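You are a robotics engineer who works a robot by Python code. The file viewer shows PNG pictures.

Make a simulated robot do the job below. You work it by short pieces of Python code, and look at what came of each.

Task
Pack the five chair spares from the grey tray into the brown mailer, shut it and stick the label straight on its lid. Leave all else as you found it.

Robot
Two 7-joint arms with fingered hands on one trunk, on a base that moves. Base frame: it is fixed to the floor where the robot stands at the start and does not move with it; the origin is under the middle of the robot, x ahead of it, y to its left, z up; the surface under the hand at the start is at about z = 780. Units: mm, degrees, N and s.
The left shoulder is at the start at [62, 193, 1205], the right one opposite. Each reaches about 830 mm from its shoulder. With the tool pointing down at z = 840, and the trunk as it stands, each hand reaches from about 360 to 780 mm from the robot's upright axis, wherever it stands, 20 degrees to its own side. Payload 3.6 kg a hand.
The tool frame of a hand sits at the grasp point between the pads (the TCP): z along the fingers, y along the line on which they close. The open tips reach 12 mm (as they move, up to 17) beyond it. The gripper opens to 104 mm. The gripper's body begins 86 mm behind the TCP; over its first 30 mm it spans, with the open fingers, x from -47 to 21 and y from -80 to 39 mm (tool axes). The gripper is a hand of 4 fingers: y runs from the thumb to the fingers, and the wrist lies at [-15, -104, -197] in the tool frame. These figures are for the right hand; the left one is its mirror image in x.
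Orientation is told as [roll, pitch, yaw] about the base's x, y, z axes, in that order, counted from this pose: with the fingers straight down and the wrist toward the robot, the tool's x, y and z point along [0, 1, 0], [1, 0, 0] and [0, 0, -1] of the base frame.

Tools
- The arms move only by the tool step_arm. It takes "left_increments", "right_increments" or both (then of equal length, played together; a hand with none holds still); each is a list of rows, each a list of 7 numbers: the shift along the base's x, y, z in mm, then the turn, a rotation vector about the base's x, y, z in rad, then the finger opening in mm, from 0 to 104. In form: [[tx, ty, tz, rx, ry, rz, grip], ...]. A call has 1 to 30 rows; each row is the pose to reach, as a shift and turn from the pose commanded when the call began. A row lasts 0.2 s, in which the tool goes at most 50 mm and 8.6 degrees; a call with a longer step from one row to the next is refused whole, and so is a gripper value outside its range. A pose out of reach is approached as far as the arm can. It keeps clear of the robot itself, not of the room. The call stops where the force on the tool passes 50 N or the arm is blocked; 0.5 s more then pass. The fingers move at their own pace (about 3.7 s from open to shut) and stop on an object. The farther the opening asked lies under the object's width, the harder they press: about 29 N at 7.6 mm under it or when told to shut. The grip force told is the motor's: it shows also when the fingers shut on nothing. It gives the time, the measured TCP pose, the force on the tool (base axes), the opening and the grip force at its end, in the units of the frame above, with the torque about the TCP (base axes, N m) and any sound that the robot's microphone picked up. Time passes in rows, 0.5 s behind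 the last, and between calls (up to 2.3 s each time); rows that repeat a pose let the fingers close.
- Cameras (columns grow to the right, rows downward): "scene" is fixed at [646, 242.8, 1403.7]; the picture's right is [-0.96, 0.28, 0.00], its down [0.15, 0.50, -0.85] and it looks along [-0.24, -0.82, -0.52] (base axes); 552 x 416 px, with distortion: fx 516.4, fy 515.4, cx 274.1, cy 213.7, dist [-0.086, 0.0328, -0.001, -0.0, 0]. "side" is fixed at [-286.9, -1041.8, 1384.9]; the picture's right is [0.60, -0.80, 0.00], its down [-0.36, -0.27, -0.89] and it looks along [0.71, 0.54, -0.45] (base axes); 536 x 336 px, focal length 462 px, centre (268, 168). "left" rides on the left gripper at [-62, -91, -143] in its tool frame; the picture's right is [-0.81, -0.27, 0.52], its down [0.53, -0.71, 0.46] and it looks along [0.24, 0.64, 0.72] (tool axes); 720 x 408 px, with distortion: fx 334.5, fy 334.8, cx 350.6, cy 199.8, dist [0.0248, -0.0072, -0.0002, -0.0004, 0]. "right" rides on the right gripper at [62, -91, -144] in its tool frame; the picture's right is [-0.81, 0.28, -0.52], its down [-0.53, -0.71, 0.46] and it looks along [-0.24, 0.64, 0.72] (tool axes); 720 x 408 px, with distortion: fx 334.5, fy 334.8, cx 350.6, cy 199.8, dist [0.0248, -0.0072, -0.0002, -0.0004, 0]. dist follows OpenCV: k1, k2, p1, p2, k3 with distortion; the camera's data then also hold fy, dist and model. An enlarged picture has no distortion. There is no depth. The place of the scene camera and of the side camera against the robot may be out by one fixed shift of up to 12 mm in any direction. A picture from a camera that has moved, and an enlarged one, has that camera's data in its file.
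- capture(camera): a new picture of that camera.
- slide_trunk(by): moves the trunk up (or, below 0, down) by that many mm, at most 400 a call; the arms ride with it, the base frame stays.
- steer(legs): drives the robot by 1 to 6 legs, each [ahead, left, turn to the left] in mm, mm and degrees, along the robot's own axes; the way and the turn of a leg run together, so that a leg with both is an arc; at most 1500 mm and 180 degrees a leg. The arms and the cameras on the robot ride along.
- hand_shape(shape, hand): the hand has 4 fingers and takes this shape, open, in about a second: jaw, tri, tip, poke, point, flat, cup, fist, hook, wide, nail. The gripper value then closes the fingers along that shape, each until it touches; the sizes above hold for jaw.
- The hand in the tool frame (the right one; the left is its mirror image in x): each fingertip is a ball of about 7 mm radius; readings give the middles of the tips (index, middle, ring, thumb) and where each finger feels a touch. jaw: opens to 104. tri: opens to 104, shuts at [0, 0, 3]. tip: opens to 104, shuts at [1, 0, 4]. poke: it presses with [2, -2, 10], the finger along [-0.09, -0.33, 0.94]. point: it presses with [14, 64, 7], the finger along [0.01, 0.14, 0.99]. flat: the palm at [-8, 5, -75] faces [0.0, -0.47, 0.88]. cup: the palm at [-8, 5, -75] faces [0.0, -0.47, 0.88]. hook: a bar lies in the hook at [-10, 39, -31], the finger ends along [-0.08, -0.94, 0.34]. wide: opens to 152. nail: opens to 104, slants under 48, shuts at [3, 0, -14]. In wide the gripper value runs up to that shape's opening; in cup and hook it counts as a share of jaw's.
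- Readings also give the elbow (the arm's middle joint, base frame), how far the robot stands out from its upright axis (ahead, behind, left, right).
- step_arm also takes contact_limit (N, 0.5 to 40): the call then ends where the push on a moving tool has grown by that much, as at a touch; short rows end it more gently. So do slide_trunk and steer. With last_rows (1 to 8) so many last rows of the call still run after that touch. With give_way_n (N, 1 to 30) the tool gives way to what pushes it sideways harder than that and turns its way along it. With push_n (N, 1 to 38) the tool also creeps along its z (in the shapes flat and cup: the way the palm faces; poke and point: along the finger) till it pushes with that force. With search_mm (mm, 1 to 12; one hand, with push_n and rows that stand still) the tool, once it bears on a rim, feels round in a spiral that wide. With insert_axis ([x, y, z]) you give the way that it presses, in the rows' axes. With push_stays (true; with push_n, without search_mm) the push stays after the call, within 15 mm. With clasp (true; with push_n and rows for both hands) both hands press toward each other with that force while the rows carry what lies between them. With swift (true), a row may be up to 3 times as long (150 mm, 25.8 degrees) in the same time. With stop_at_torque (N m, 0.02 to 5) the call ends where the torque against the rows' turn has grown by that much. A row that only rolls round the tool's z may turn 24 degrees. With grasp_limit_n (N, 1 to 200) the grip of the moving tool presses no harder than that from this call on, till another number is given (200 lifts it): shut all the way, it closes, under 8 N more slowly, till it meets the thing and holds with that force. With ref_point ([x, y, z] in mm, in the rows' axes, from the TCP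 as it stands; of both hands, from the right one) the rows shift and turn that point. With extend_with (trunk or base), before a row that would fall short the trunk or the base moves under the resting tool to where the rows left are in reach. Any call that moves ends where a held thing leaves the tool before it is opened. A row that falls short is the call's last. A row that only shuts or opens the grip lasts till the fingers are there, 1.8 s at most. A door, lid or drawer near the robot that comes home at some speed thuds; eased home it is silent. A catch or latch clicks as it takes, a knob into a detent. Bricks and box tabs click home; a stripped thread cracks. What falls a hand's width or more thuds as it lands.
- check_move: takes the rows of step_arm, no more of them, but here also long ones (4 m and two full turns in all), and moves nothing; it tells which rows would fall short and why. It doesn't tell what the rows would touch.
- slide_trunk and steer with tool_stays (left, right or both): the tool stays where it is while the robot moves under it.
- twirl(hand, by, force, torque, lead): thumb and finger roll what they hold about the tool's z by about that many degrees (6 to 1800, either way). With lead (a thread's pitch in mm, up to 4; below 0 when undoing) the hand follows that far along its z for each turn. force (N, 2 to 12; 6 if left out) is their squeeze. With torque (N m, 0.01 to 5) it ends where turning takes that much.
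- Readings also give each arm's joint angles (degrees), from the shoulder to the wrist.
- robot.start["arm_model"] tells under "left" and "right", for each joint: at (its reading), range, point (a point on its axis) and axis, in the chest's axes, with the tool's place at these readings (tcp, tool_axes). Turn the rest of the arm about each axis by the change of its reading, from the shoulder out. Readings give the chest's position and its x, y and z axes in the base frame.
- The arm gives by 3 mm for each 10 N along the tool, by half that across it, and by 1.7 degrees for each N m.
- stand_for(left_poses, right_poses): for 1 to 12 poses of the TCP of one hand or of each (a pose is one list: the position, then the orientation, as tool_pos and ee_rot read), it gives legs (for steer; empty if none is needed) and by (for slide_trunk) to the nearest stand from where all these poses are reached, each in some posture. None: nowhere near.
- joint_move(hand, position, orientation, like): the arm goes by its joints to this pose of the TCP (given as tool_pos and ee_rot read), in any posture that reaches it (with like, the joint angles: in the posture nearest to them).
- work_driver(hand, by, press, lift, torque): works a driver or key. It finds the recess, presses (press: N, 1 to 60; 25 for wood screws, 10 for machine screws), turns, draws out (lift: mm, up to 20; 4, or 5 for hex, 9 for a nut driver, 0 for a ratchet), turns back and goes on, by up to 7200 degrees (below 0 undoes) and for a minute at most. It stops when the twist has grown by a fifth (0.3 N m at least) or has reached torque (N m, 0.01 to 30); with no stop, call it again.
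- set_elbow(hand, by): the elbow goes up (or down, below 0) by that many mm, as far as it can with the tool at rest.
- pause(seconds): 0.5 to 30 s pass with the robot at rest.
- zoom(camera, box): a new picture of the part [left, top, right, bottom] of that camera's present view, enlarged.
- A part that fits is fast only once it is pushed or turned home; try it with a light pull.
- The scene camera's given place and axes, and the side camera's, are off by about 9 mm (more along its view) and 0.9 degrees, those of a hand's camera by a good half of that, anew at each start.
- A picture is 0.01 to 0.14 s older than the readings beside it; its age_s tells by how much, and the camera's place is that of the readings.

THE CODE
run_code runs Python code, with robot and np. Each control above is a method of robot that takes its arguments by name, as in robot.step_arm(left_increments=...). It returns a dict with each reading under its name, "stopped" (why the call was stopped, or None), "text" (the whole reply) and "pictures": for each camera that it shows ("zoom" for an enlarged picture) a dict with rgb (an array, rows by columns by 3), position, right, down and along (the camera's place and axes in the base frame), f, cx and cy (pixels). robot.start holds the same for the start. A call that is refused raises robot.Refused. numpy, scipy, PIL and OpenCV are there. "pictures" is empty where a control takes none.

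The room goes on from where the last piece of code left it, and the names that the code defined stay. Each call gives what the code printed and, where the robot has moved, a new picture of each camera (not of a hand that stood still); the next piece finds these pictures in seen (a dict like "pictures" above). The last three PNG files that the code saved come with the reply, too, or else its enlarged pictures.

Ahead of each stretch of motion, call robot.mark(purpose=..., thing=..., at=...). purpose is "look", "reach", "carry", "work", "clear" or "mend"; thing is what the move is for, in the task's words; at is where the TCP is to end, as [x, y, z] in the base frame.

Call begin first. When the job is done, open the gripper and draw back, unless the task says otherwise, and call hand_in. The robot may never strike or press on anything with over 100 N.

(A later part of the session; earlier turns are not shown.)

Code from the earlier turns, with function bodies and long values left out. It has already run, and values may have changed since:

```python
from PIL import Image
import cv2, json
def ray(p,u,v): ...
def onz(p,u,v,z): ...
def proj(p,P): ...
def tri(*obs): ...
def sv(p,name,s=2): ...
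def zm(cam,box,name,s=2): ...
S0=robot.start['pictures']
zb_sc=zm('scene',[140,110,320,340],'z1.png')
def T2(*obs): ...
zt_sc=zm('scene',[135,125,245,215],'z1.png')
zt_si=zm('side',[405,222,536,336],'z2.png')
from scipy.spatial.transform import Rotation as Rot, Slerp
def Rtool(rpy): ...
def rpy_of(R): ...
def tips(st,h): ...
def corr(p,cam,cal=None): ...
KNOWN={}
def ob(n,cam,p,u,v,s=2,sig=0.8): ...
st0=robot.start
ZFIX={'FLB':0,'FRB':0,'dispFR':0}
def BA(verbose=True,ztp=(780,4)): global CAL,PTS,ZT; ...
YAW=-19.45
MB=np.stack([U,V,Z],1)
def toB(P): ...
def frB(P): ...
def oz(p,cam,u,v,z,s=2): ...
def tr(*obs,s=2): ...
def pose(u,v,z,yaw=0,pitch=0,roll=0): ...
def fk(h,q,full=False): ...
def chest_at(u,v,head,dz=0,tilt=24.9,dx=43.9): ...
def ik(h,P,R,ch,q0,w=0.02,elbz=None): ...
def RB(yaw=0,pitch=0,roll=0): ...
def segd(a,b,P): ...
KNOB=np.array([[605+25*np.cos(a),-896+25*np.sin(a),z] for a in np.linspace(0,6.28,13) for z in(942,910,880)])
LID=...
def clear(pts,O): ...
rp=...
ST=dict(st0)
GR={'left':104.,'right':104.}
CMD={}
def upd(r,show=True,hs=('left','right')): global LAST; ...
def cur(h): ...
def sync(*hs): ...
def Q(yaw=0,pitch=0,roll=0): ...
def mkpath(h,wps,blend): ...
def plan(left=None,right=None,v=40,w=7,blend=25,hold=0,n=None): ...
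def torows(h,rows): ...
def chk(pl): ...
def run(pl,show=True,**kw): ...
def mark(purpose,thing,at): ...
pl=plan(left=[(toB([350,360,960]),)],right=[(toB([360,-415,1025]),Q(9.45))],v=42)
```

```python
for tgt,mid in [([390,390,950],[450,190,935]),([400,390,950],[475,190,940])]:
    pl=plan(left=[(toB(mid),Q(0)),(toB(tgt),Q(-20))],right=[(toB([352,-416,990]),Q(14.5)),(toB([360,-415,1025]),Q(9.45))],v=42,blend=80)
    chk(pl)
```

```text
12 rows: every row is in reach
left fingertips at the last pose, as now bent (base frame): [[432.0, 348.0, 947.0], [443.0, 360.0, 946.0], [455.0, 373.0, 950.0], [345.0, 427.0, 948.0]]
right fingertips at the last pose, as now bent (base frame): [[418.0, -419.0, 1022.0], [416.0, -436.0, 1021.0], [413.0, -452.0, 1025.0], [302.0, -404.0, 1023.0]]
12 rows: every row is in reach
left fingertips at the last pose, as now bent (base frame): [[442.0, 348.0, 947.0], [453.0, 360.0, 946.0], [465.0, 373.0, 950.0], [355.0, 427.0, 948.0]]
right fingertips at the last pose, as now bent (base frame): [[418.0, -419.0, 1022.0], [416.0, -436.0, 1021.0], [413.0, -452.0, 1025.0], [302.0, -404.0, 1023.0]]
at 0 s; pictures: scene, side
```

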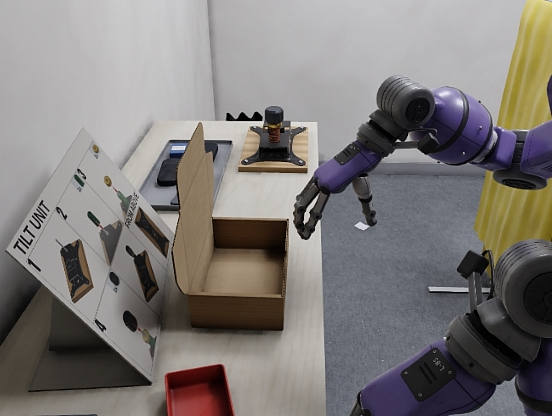

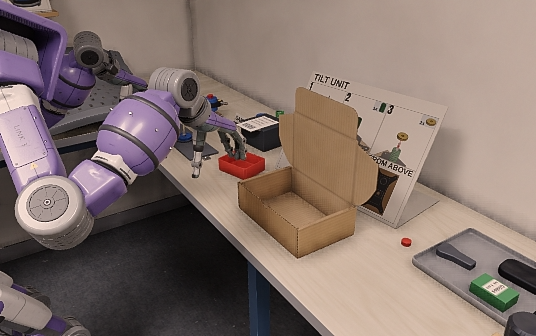

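```python
def drive(u,v,head,**kw):
    x,y,h=ST['robot x, y, heading'];t=frB([u,v,0])[:2]-[x,y];d=YAW+head-h
    a=np.radians(h+d/2);k=np.sinc(np.radians(d)/2/np.pi)
    leg=[float((t[0]*np.cos(a)+t[1]*np.sin(a))/k),float((-t[0]*np.sin(a)+t[1]*np.cos(a))/k),float(d)]
    r=upd(robot.steer(legs=[leg],**kw));sync()
    x,y,h=ST['robot x, y, heading'];print('leg',np.round(leg),'now',toB([x,y,0]),h-YAW);return r
mark('reach','chair spares in the grey tray',[636,-876,1025])
pl=plan(left=[(toB([450,190,935]),Q(0)),(toB([390,390,950]),Q(-20))],right=[(toB([352,-416,990]),Q(14.5)),(toB([360,-415,1025]),Q(9.45))],v=42,blend=80)
r=run(pl)
if not r['stopped']: drive(210,-530,10)
```

```text
left [239.8 495.7 951.3] [ -0.4  -0.1 -20. ] F [-0.1  0.1 -0.2] w 103.9 g 0.1 elb [ -92.  438. 1017.] q [ 17.  51.  30. 113.  80. -90. -33.]
right [ 478.5 -272.1 1026.4] [ 0.1 -0.1  9.6] F [ 0.6 -0.7  0.4] w 103.6 g 0.0 elb [ 178. -433. 1058.] q [  3.  57.  48. 133.  62. -93.  24.]
  > left joints allow a turn about the tool's z of: [160.0, -90.0]
  > right joints allow a turn about the tool's z of: [130.0, -210.0]
left [530.2 -80.6 950.9] [ -0.2   0.1 -29.8] F [ 0.3 -0.2 -0.1] w 103.9 g 0.0 elb [ 196.  -80. 1018.] q [ 17.  51.  30. 113.  80. -90. -33.]
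right [ 630.  -877.7 1025.9] [ 0.1 -0.1 -0.4] F [ 0.1  0.8 -1.1] w 103.6 g 0.1 elb [ 305. -985. 1055.] q [  3.  57.  48. 133.  62. -93.  24.]
leg [  69. -563.  -10.] now [ 203.79 -525.74    0.  ] 9.35
at 8 s; pictures: scene, right, left, side
```

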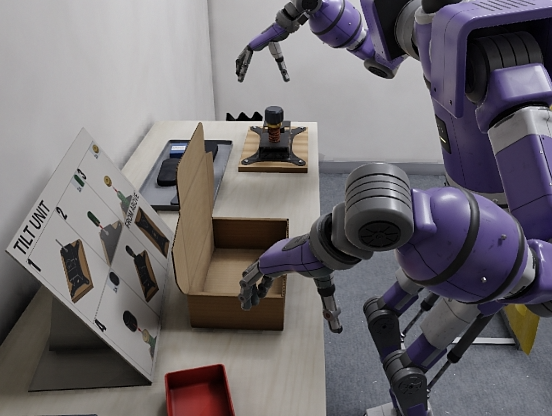

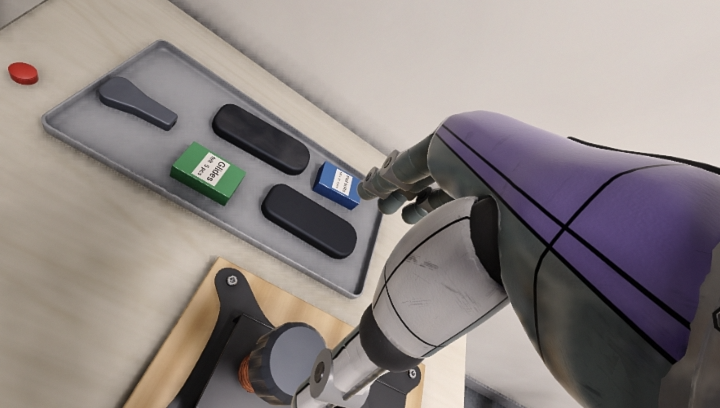

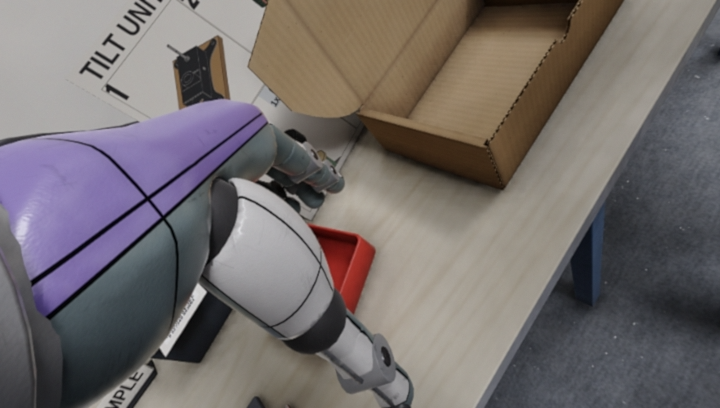

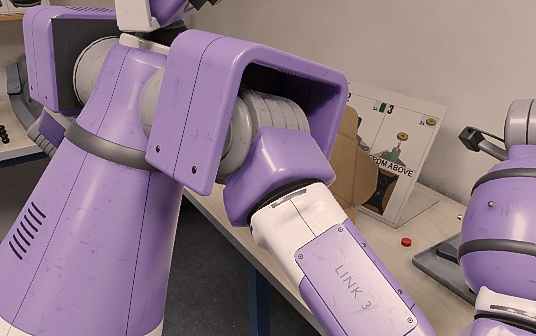

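```python
S1=dict(seen);st1=dict(ST)
ya=zm('right',[150,90,390,275],'z1.png')
yb=zm('right',[0,30,250,210],'z2.png')
yc=zm('left',[240,0,600,200],'z3.png')
```

```text
at 8 s; pictures: z1.png, z2.png, z3.png
```

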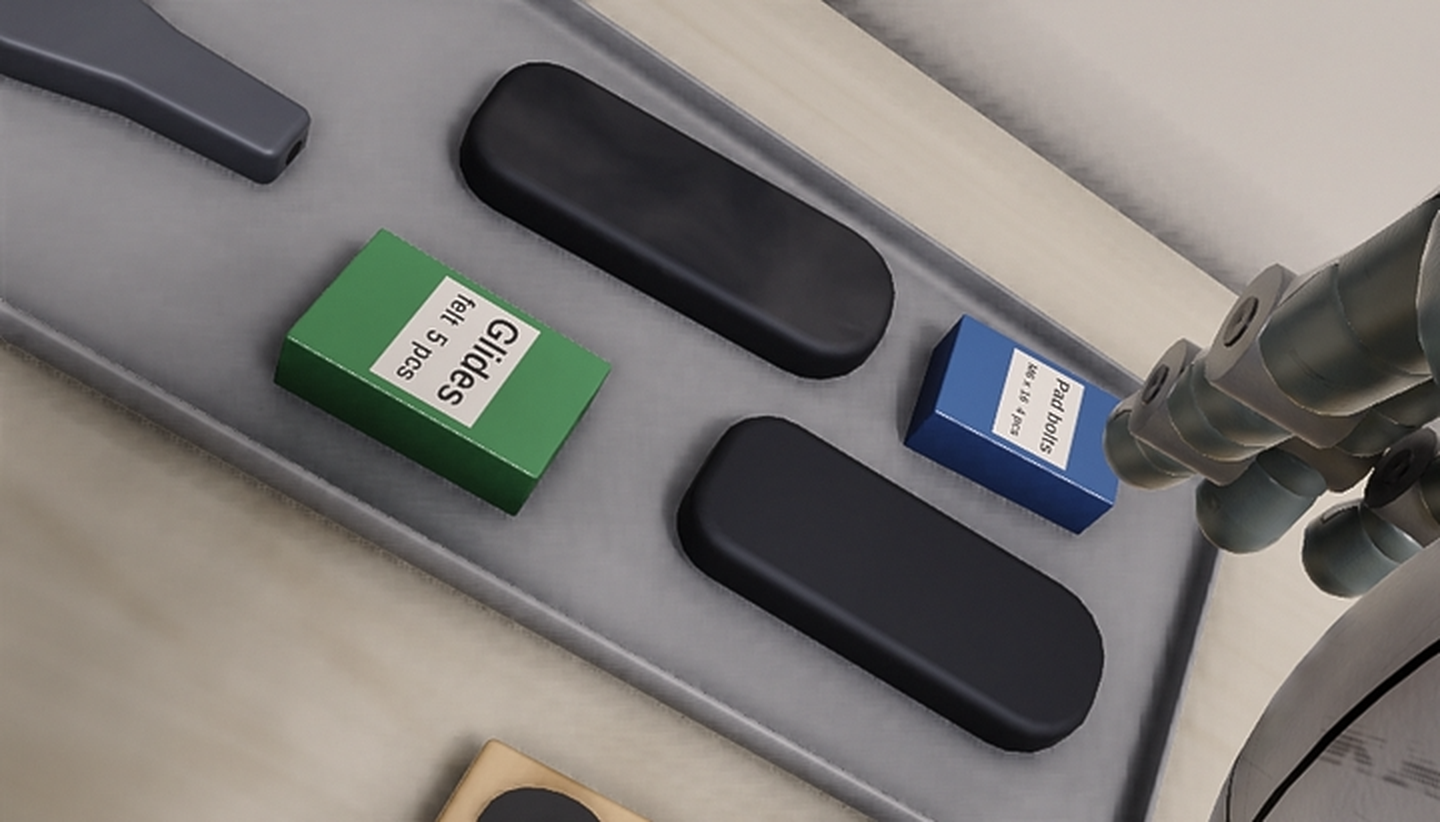

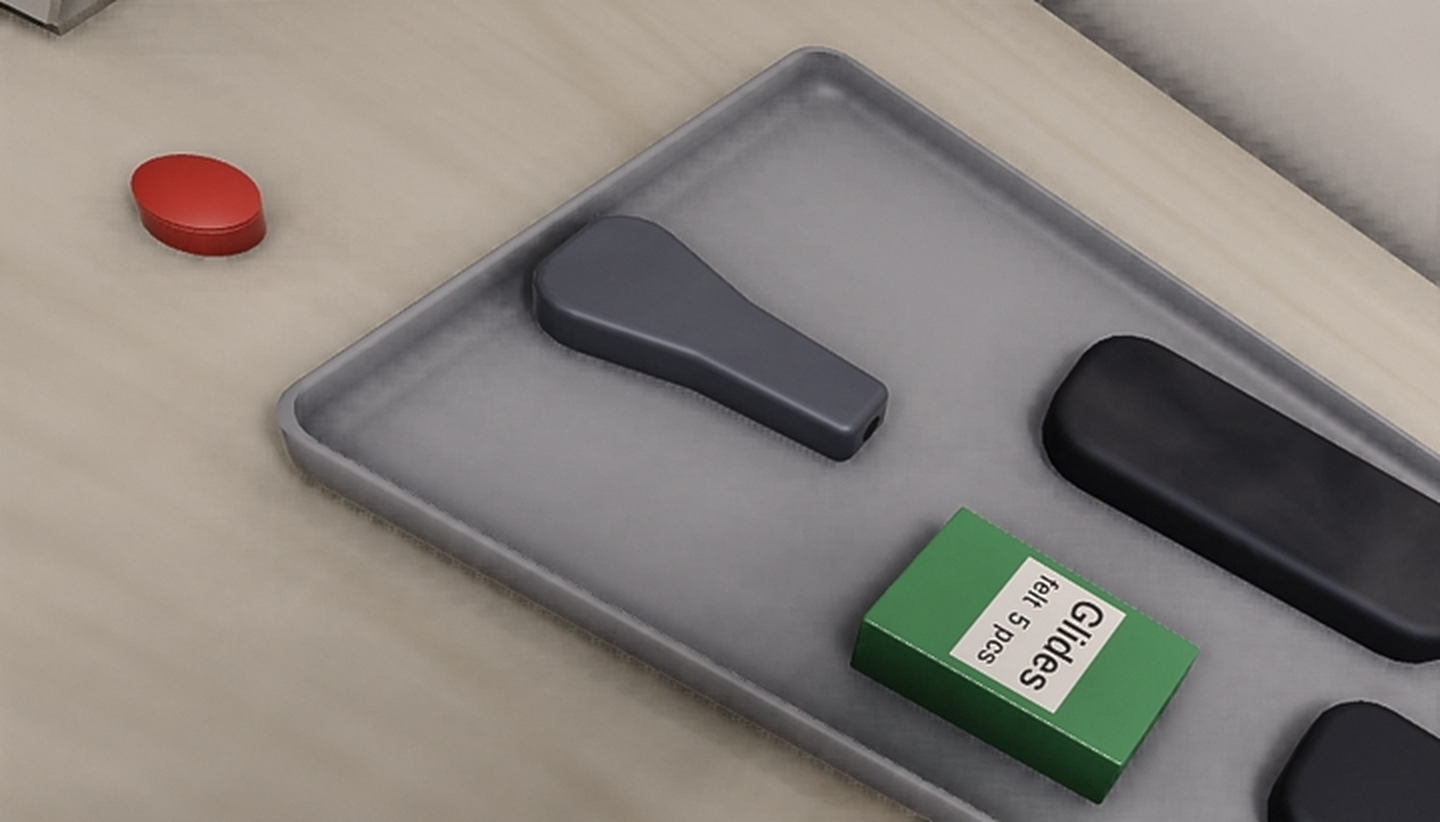

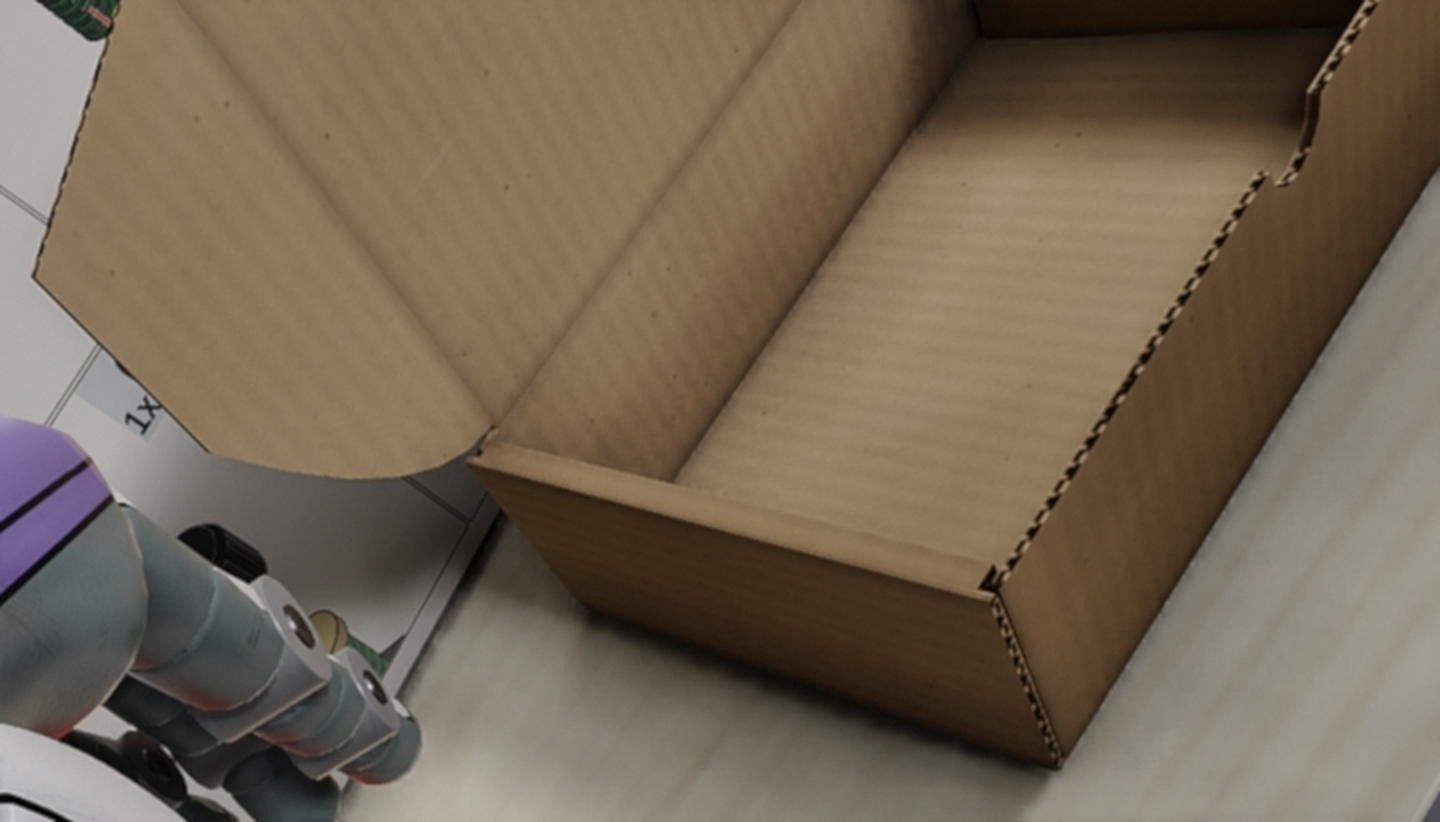

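```python
for n,a,b in [('g1',(690,354),(288,336)),('g2',(773,300),(381,228)),('g3',(975,423),(611,369)),('g4',(892,479),(538,478)),('g1b',(678,405),(274,379)),('g4b',(877,535),(515,516))]:
    ob(n,'side',zt_si,*a);ob(n,'right',ya,*b)
ob('b1','scene',zt_sc,364,263);ob('b1','right',ya,963,315)
ob('b4','scene',zt_sc,528,169);ob('b4','right',ya,1113,505)
ob('cap','side',zt_si,308,109);ob('cap','right',yb,197,191)
ob('FLT','left',yc,994,598);ob('FLB','left',yc,1057,770);ob('BLT','left',yc,469,461);ob('LfT','left',yc,33,277)
ob('BLB','left',yc,585,606,sig=1.5);ob('BLB','scene',zb_sc,415,785,sig=1.5);ZFIX['BLB']=0
ob('BRin','left',yc,982,38,sig=1.2);ob('BRin','scene',zb_sc,499,498,sig=1.5)
KNOWN['li1']=tips(st1,'left')[0];ob('li1','left',yc,381,745,sig=1.2)
BA()
for n in 'FLT FRT BLT BRT FLB BLB BLin BRin LidL LidR LfT RfT g1 g2 g3 g4 g1b g4b b1 b4 labFL labFR'.split(): print(n,toB(PTS[n]))
from PIL import ImageDraw
def ortho(p,cam,z,ur,vr,name,s=3,step=20,gain=1.0):
    q=corr(p,cam);us=np.arange(ur[1],ur[0],-1/s);vs=np.arange(vr[1],vr[0],-1/s)
    UU,VV=np.meshgrid(us,vs,indexing='ij');P=frB(np.stack([UU.ravel(),VV.ravel(),np.full(UU.size,z)],1))
    m=proj(q,P).reshape(UU.shape+(2,)).astype(np.float32)
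    im=cv2.remap(p['rgb'],m[...,0],m[...,1],cv2.INTER_CUBIC)
    im=Image.fromarray((255*(im/255.)**(1/gain)).astype(np.uint8));d=ImageDraw.Draw(im,'RGBA')
    for u in range(int(np.ceil(ur[0]/step))*step,ur[1],step): y=(ur[1]-u)*s;d.line([0,y,im.width,y],fill=(255,255,0,70));d.text((2,y),str(u),fill=(255,0,0))
    for v in range(int(np.ceil(vr[0]/step))*step,vr[1],step): x=(vr[1]-v)*s;d.line([x,0,x,im.height],fill=(255,255,0,70));d.text((x,2),str(v),fill=(255,0,0))
    im.save(name)
ortho(S1['right'],'right',803,(720,960),(-1040,-580),'z1.png',gain=1.6)
ortho(zt_sc,'scene',803,(720,960),(-1040,-580),'z2.png',gain=1.6)
ortho(zt_si,'side',803,(720,960),(-1040,-580),'z3.png',gain=1.6)
```

```text
{'scene': array([ 0.65, -6.58,  2.8 ,  0.5 , -0.24,  0.31]), 'side': array([  4.69,  -1.09, -14.88,   0.39,  -0.42,   0.33]), 'left': array([ 0.29,  0.82,  4.37,  0.13, -0.25,  0.53]), 'right': array([ 0.03, -3.19,  6.25, -0.2 ,  0.24,  0.15])} 782.9555810415972
res li0 left 1.7
res lm0 left 1.8
res BRT scene 2.3
res redFR left 2.0
FLT [ 551.83 -214.95  855.4 ]
FRT [ 551.72 -462.96  856.05]
BLT [ 711.78 -214.56  856.44]
BRT [ 710.38 -465.03  856.88]
FLB [ 552.46 -214.72  783.05]
BLB [ 711.41 -214.87  783.05]
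BLin [ 706.84 -224.88  786.09]
BRin [ 706.98 -453.42  785.13]
LidL [ 711.12 -227.55 1010.87]
LidR [ 710.01 -450.99 1010.71]
LfT [ 710.83 -163.2   980.88]
RfT [ 709.08 -516.11  980.55]
g1 [ 763.83 -727.35  805.92]
g2 [ 806.79 -726.89  807.8 ]
g3 [ 806.28 -796.73  807.9 ]
g4 [ 763.24 -796.89  807.73]
g1b [ 763.36 -727.23  785.  ]
g4b [ 763.25 -796.88  785.24]
b1 [ 900.5  -880.22  809.48]
b4 [ 864.36 -953.37  810.11]
labFL [738.45 119.77 856.54]
labFR [746.94  44.29 856.18]
at 8 s; pictures: z1.png, z2.png, z3.png
```

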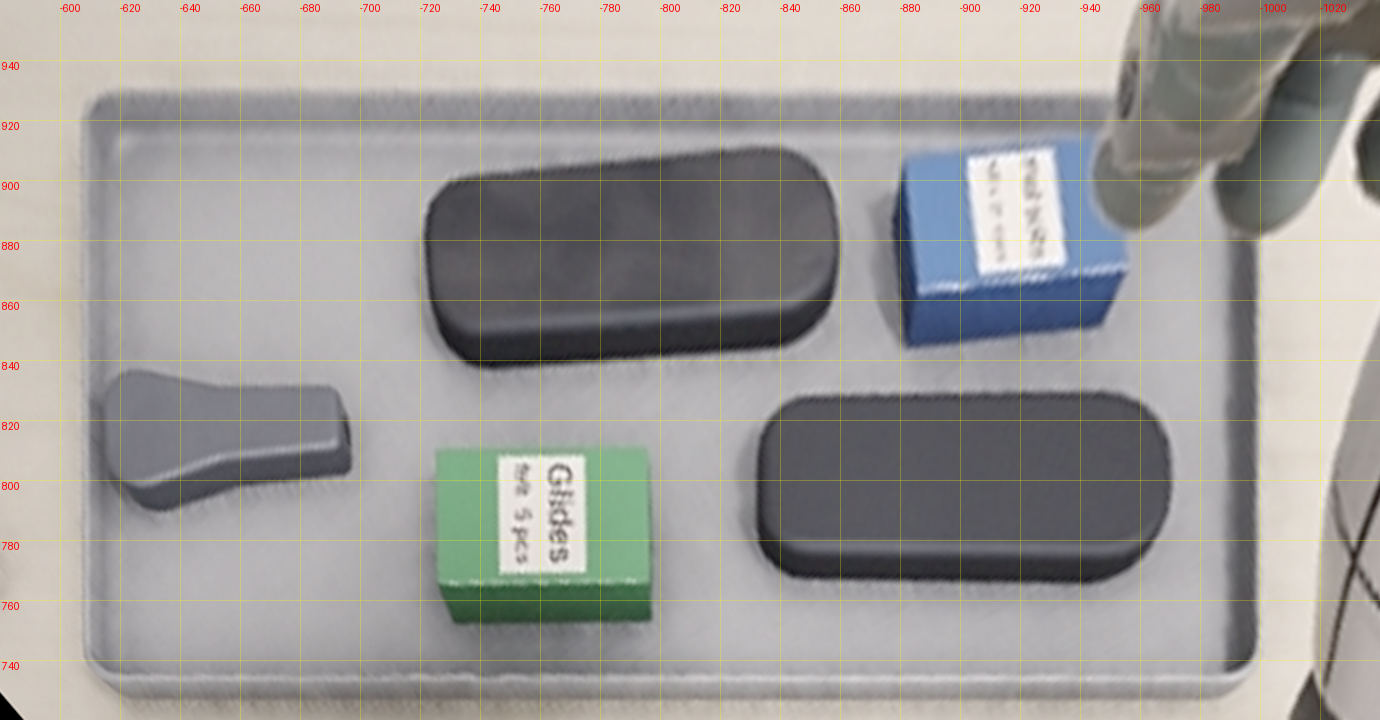

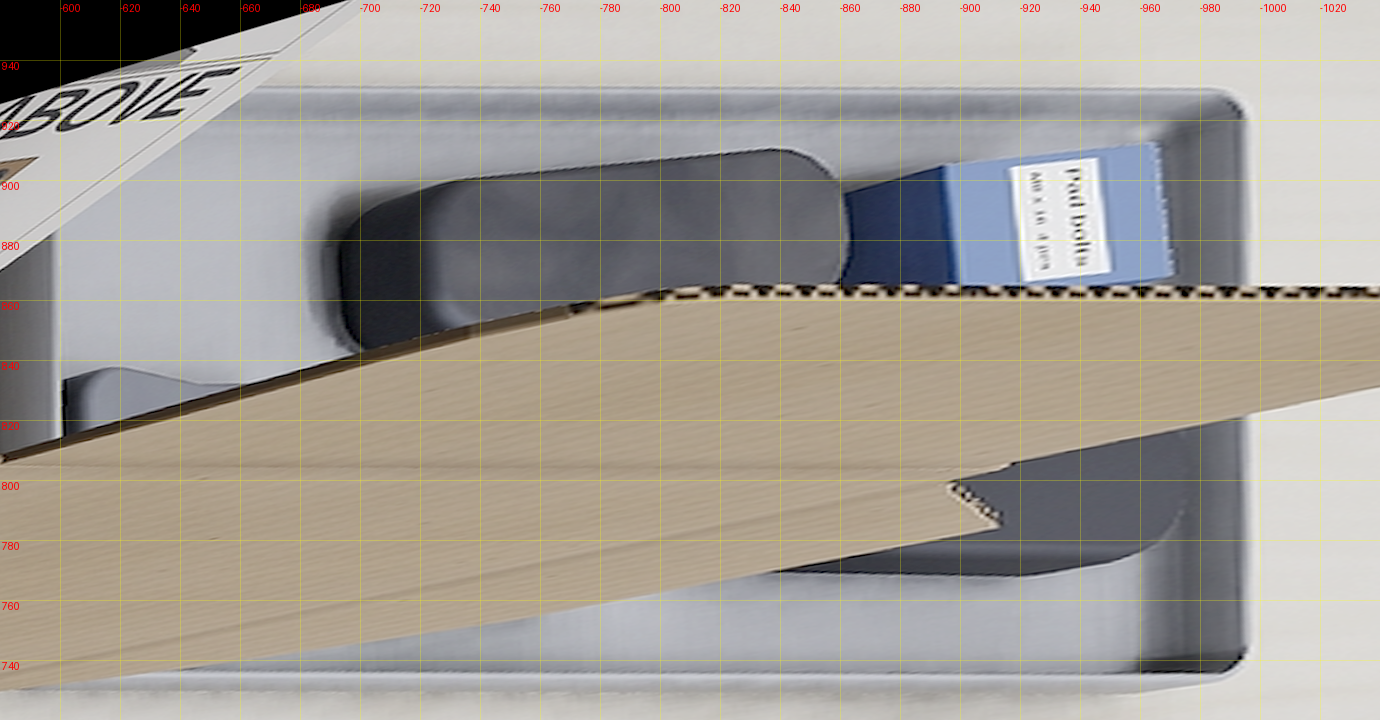

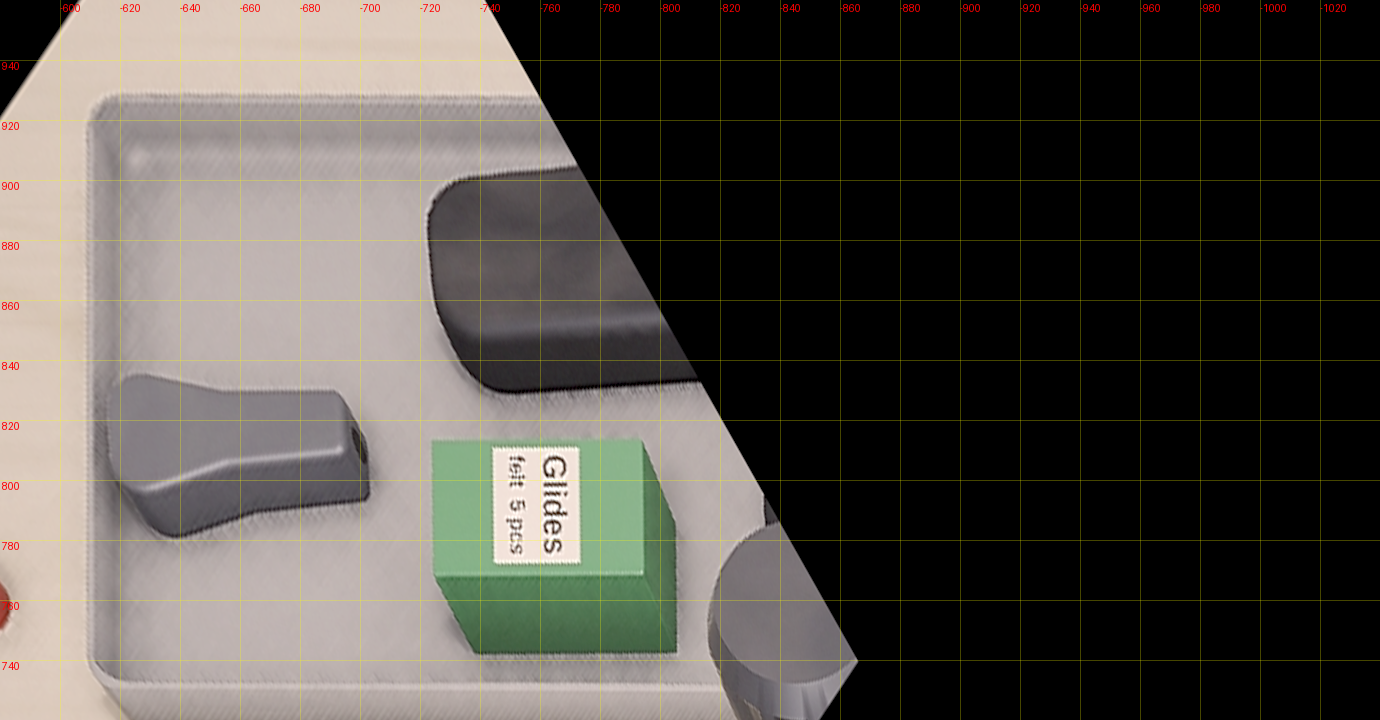

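```python
def chest(): return np.array(ST['chest position']),np.array(ST['chest axes']).T
def sim(pl,every=3):
    for h,rows in pl.items():
        q=np.array(ST[h+'_joint angles'])
        for i,(p,R,g) in enumerate(rows):
            q,e,pts=ik(h,frB(p),MB@R,chest(),q)
            if i%every==0 or i==len(rows)-1: print(h,i,p.round(),q.round(),round(e,1),'elb',pts[3].round(),'knob',clear(pts,KNOB),'lid',clear(pts,LID))
def now_clear(h='right'):
    C,CA=chest();p,r,pts=fk(h,ST[h+'_joint angles'],True);pts=toB(C+pts@CA.T);print('knob',clear(pts,KNOB),'lid',clear(pts,LID))
pl=plan(right=[([770,-897,960],Q(0.8),64),([803,-901,885],Q(0.8),64)],blend=50)
sim(pl,2);chk(pl)
sim(plan(right=[([770,-897,960],Q(0.8),64),([803,-901,885],Q(0.8),64),([803,-901,799],)]),20)
```

```text
right 0 [ 650. -880. 1017.] [  4.  59.  44. 130.  61. -89.  24.] 0.0 elb [ 315. -986. 1062.] knob 182 lid 424
right 2 [ 721. -890.  983.] [ 15.  67.  23. 114.  59. -76.  23.] 0.0 elb [ 356. -994. 1091.] knob 151 lid 398
right 4 [ 778. -898.  935.] [ 34.  62.   2.  99.  54. -70.  17.] 0.0 elb [ 397. -972. 1068.] knob 101 lid 377
right 6 [ 803. -901.  885.] [ 39.  56.  -4.  90.  50. -64.  12.] 0.0 elb [ 414. -951. 1044.] knob 57 lid 364
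7 rows: every row is in reach
right fingertips at the last pose, as now bent (base frame): [[514.0, -1130.0, 882.0], [509.0, -1146.0, 881.0], [504.0, -1162.0, 885.0], [401.0, -1098.0, 883.0]]
right 0 [ 648. -880. 1018.] [  4.  59.  44. 130.  61. -90.  24.] 0.0 elb [ 315. -986. 1062.] knob 183 lid 425
right 9 [ 803. -901.  799.] [ 37.  50.  -8.  80.  46. -53.   8.] 0.0 elb [ 410. -930. 1014.] knob -8 lid 352
at 8 s; pictures: scene, side
```

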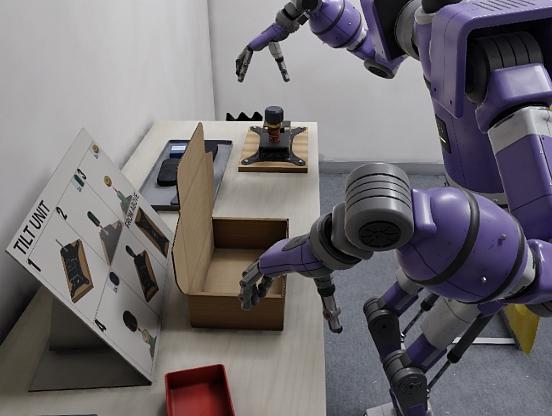

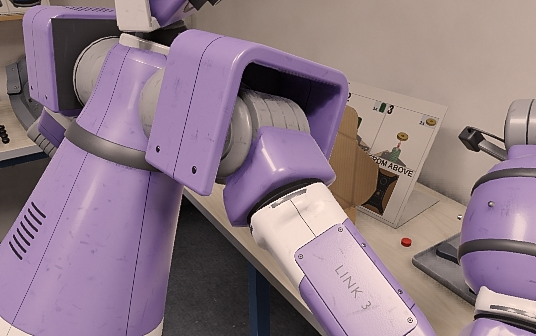

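```python
mark('reach','arm pad (chair spare)',[803,-901,799])
pl=plan(right=[([770,-897,960],Q(0.8),64),([803,-900,880],Q(0.8),64)],blend=50)
r=run(pl);now_clear();print(r['right_fingertips'],r['chest position'])
```

```text
right [ 802.  -901.8  879.1] [0.1 0.2 0.6] F [ 0.4 -0.6 -0.5] w 64.5 g 0.0 elb [ 412. -961. 1061.] q [ 40.  61. -11.  89.  53. -60.  15.]
  > right joints allow a turn about the tool's z of: [140.0, -80.0]
knob 63 lid 362
[[5.8, 39.0, 3.4], [-11.9, 39.3, 3.9], [-27.0, 41.2, -0.3], [0.2, -40.0, 2.6]] [62.6, -573.7, 1213.4]
at 10 s; pictures: scene, right, side
```

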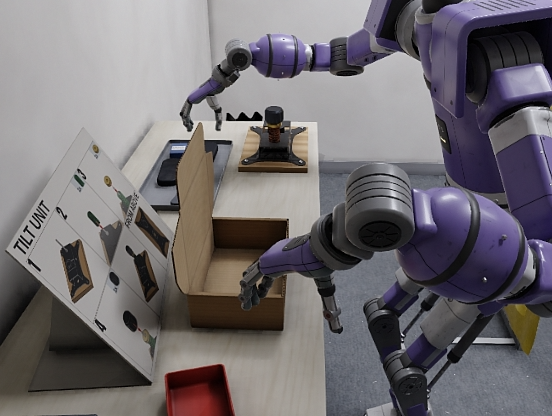

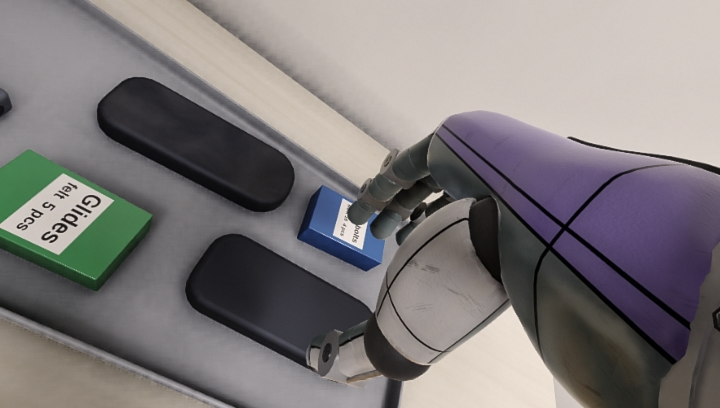

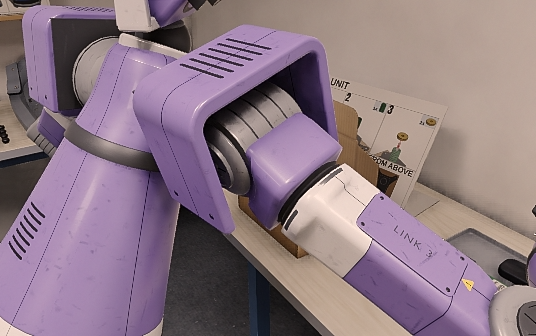

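```python
S2=dict(seen);st2=dict(ST)
ortho(S2['right'],'right',803,(720,960),(-1040,-680),'z1.png',gain=1.6)
def orthoV(p,cam,v,ur,zr,name,s=4,step=20,gain=1.0):
    q=corr(p,cam);us=np.arange(ur[1],ur[0],-1/s);zs=np.arange(zr[1],zr[0],-1/s)
    ZZ,UU=np.meshgrid(zs,us,indexing='ij');P=frB(np.stack([UU.ravel(),np.full(UU.size,v),ZZ.ravel()],1))
    m=proj(q,P).reshape(UU.shape+(2,)).astype(np.float32)
    im=cv2.remap(p['rgb'],m[...,0],m[...,1],cv2.INTER_CUBIC)
    im=Image.fromarray((255*(im/255.)**(1/gain)).astype(np.uint8));d=ImageDraw.Draw(im,'RGBA')
    for z in range(int(np.ceil(zr[0]/step))*step,zr[1],step): y=(zr[1]-z)*s;d.line([0,y,im.width,y],fill=(255,255,0,90));d.text((2,y),str(z),fill=(255,0,0))
    for u in range(int(np.ceil(ur[0]/step))*step,ur[1],step): x=(ur[1]-u)*s;d.line([x,0,x,im.height],fill=(255,255,0,90));d.text((x,2),str(u),fill=(255,0,0))
    im.save(name)
yh=zm('scene',[165,45,265,140],'z2.png');orthoV(yh,'scene',-903,(660,900),(850,1050),'z2.png',gain=1.3)
yi=zm('scene',[170,20,370,170],'z3.png');orthoV(yi,'scene',-915,(350,900),(780,1160),'z3.png',s=2)
```

```text
at 10 s; pictures: z1.png, z2.png, z3.png
```

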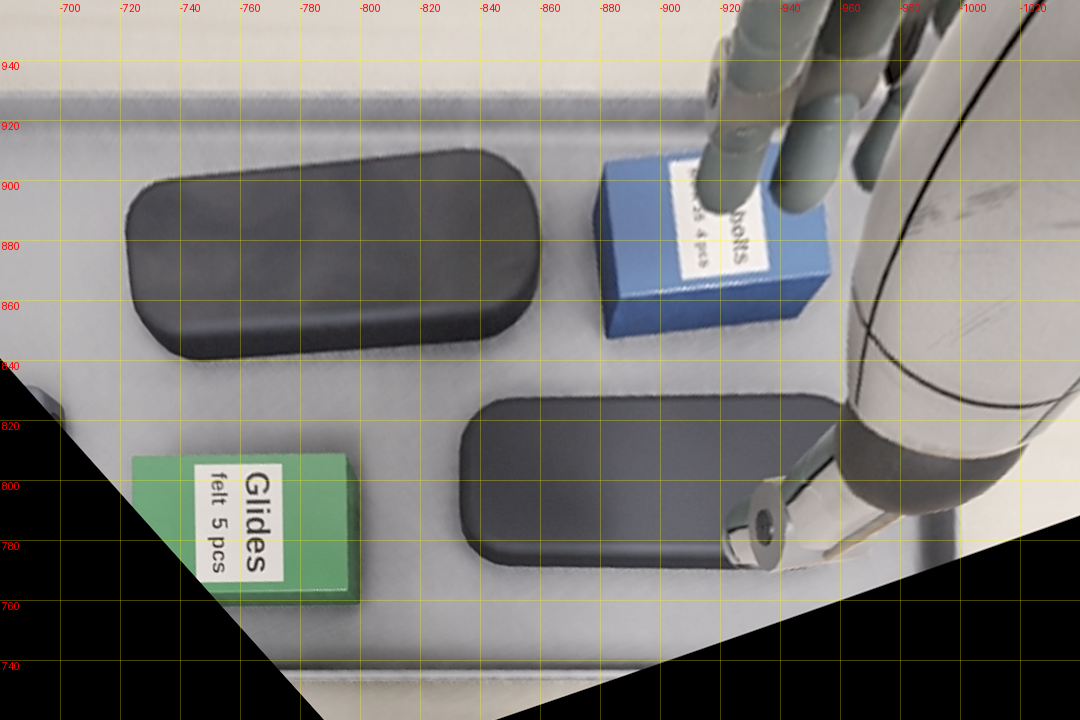

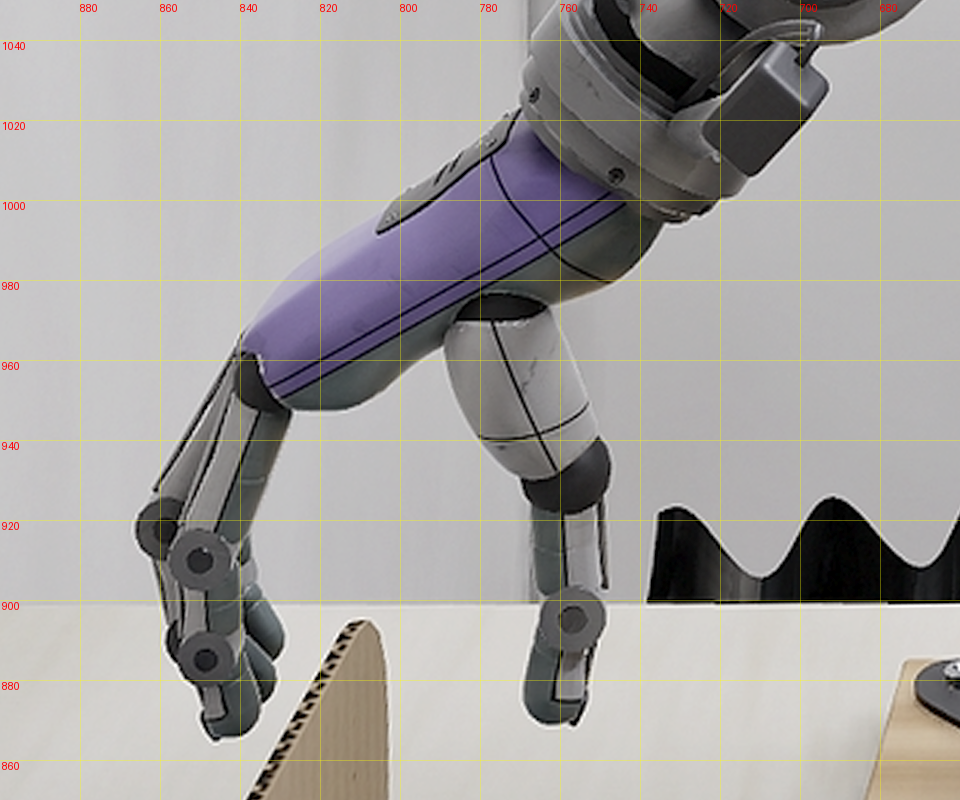

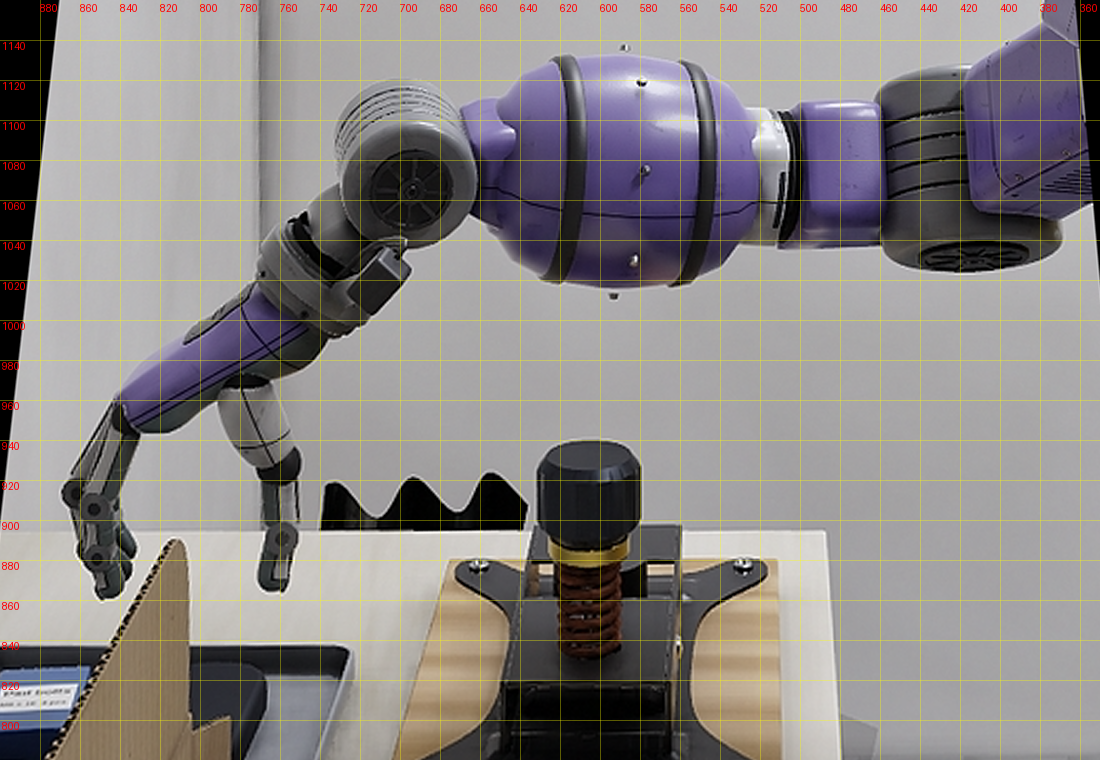

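```python
r=upd(robot.set_elbow(hand='right',by=80),hs=['right']);now_clear()
pl=plan(right=[([803.5,-898,799.5],Q(0.9))],v=25)
sim(pl,1)
```

```text
right [ 802.1 -899.2  878.5] [0.  0.1 0.5] F [0.2 0.3 0.6] w 64.5 g 0.0 elb [ 424. -985. 1135.] q [ 61.  75. -48.  89.  62. -45.  28.]
knob 87 lid 361
right 0 [ 803. -900.  869.] [ 61.  74. -48.  88.  61. -44.  27.] 0.0 elb [ 425. -984. 1130.] knob 79 lid 359
right 1 [ 803. -899.  849.] [ 59.  72. -49.  86.  60. -42.  27.] 0.0 elb [ 427. -981. 1121.] knob 61 lid 355
right 2 [ 803. -899.  829.] [ 58.  71. -50.  84.  58. -40.  27.] 0.0 elb [ 430. -977. 1112.] knob 44 lid 352
right 3 [ 803. -898.  809.] [ 57.  69. -50.  82.  57. -38.  27.] 0.0 elb [ 432. -972. 1102.] knob 27 lid 350
right 4 [ 804. -898.  800.] [ 57.  68. -51.  80.  57. -37.  27.] 0.0 elb [ 433. -969. 1097.] knob 19 lid 349
at 12 s; pictures: scene, side
```

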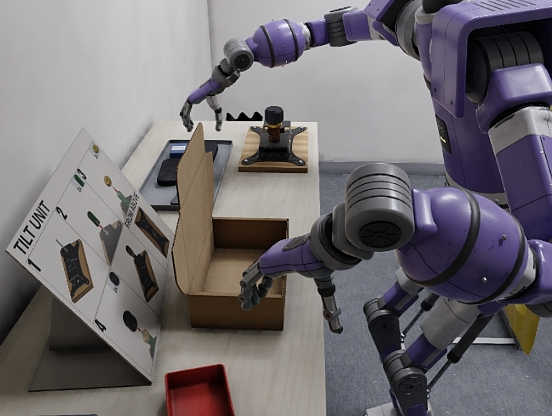

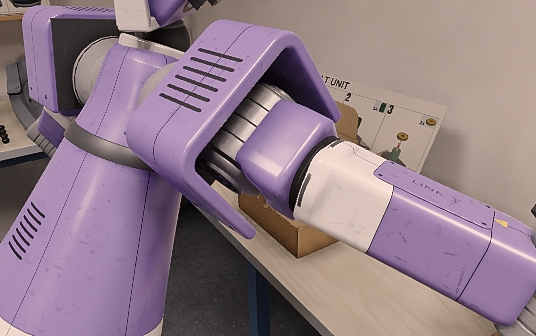

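```python
sync('right')
pl=plan(right=[([802,-898,799],Q(0.9),60)],v=25)
r=run(pl,contact_limit=6);now_clear();print(r['right_fingertips'])
```

```text
right [ 800.9 -898.3  800.8] [0.1 0.1 1.2] F [-0.7  0.7 -0.5] w 60.3 g 0.1 elb [ 431. -972. 1098.] q [ 56.  68. -50.  81.  57. -37.  26.]
  > right joints allow a turn about the tool's z of: [130.0, -10.0]
knob 20 lid 350
[[5.9, 37.1, 4.3], [-10.7, 36.6, 3.7], [-26.9, 38.5, 0.0], [0.0, -37.7, 2.8]]
at 15 s; pictures: scene, right, side
```

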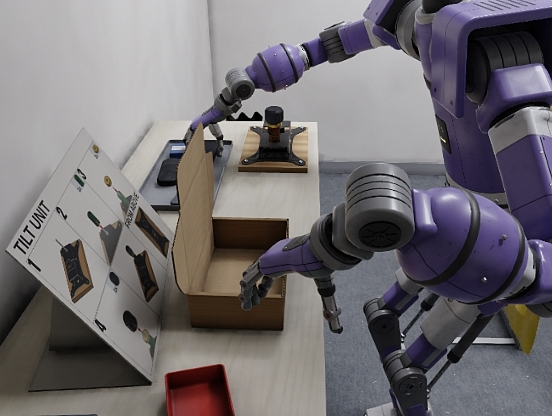

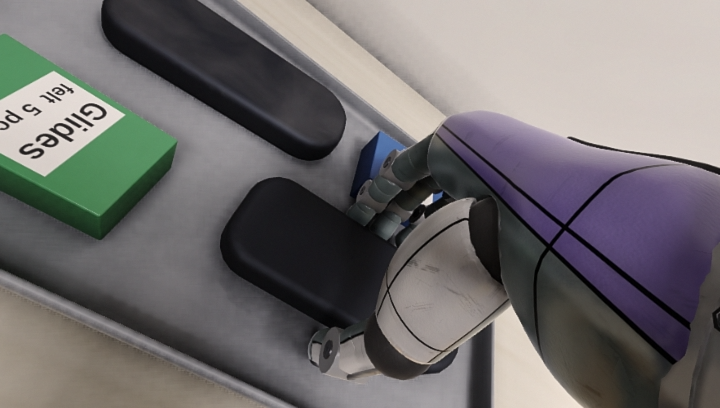

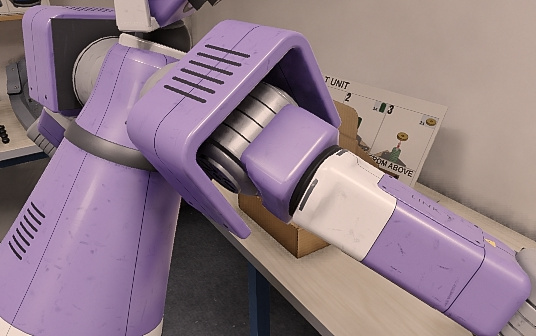

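```python
def grip(h,g,lim=None,d=(0,0,0),n=2,**kw):
    p,R=CMD[h];p=p+np.array(d,float)
    if lim: kw['grasp_limit_n']=lim
    return run({h:[(p,R,float(g))]*n},**kw)
sync('right')
r=grip('right',40,16,d=(1,0,-2.5),n=5);print(r['right_fingertips'])
Sg=robot.capture(camera='right')['pictures']['right'];sv(Sg,'z1.png')
```

```text
right [ 802.7 -899.   798.4] [0.1 0.1 1.2] F [-0.6 -0.5  0.3] w 49.0 g 16.0 elb [ 433. -971. 1098.] q [ 56.  68. -50.  80.  57. -36.  26.]
  > left_mean force: [0.07, -0.01, 0.0]
  > right_mean force: [0.11, 0.03, 0.58]
  > right_touch: [[6.3, 27.7, 3.8], [-11.1, 26.9, 3.9], [-26.3, 25.9, 0.5], [1.8, -28.9, 3.4]]
  > right joints allow a turn about the tool's z of: [130.0, -10.0]
[[6.1, 32.4, 3.9], [-11.3, 32.1, 4.2], [-27.9, 32.5, 0.5], [1.2, -33.3, 3.6]]
at 17 s; pictures: scene, right, side, z1.png
```

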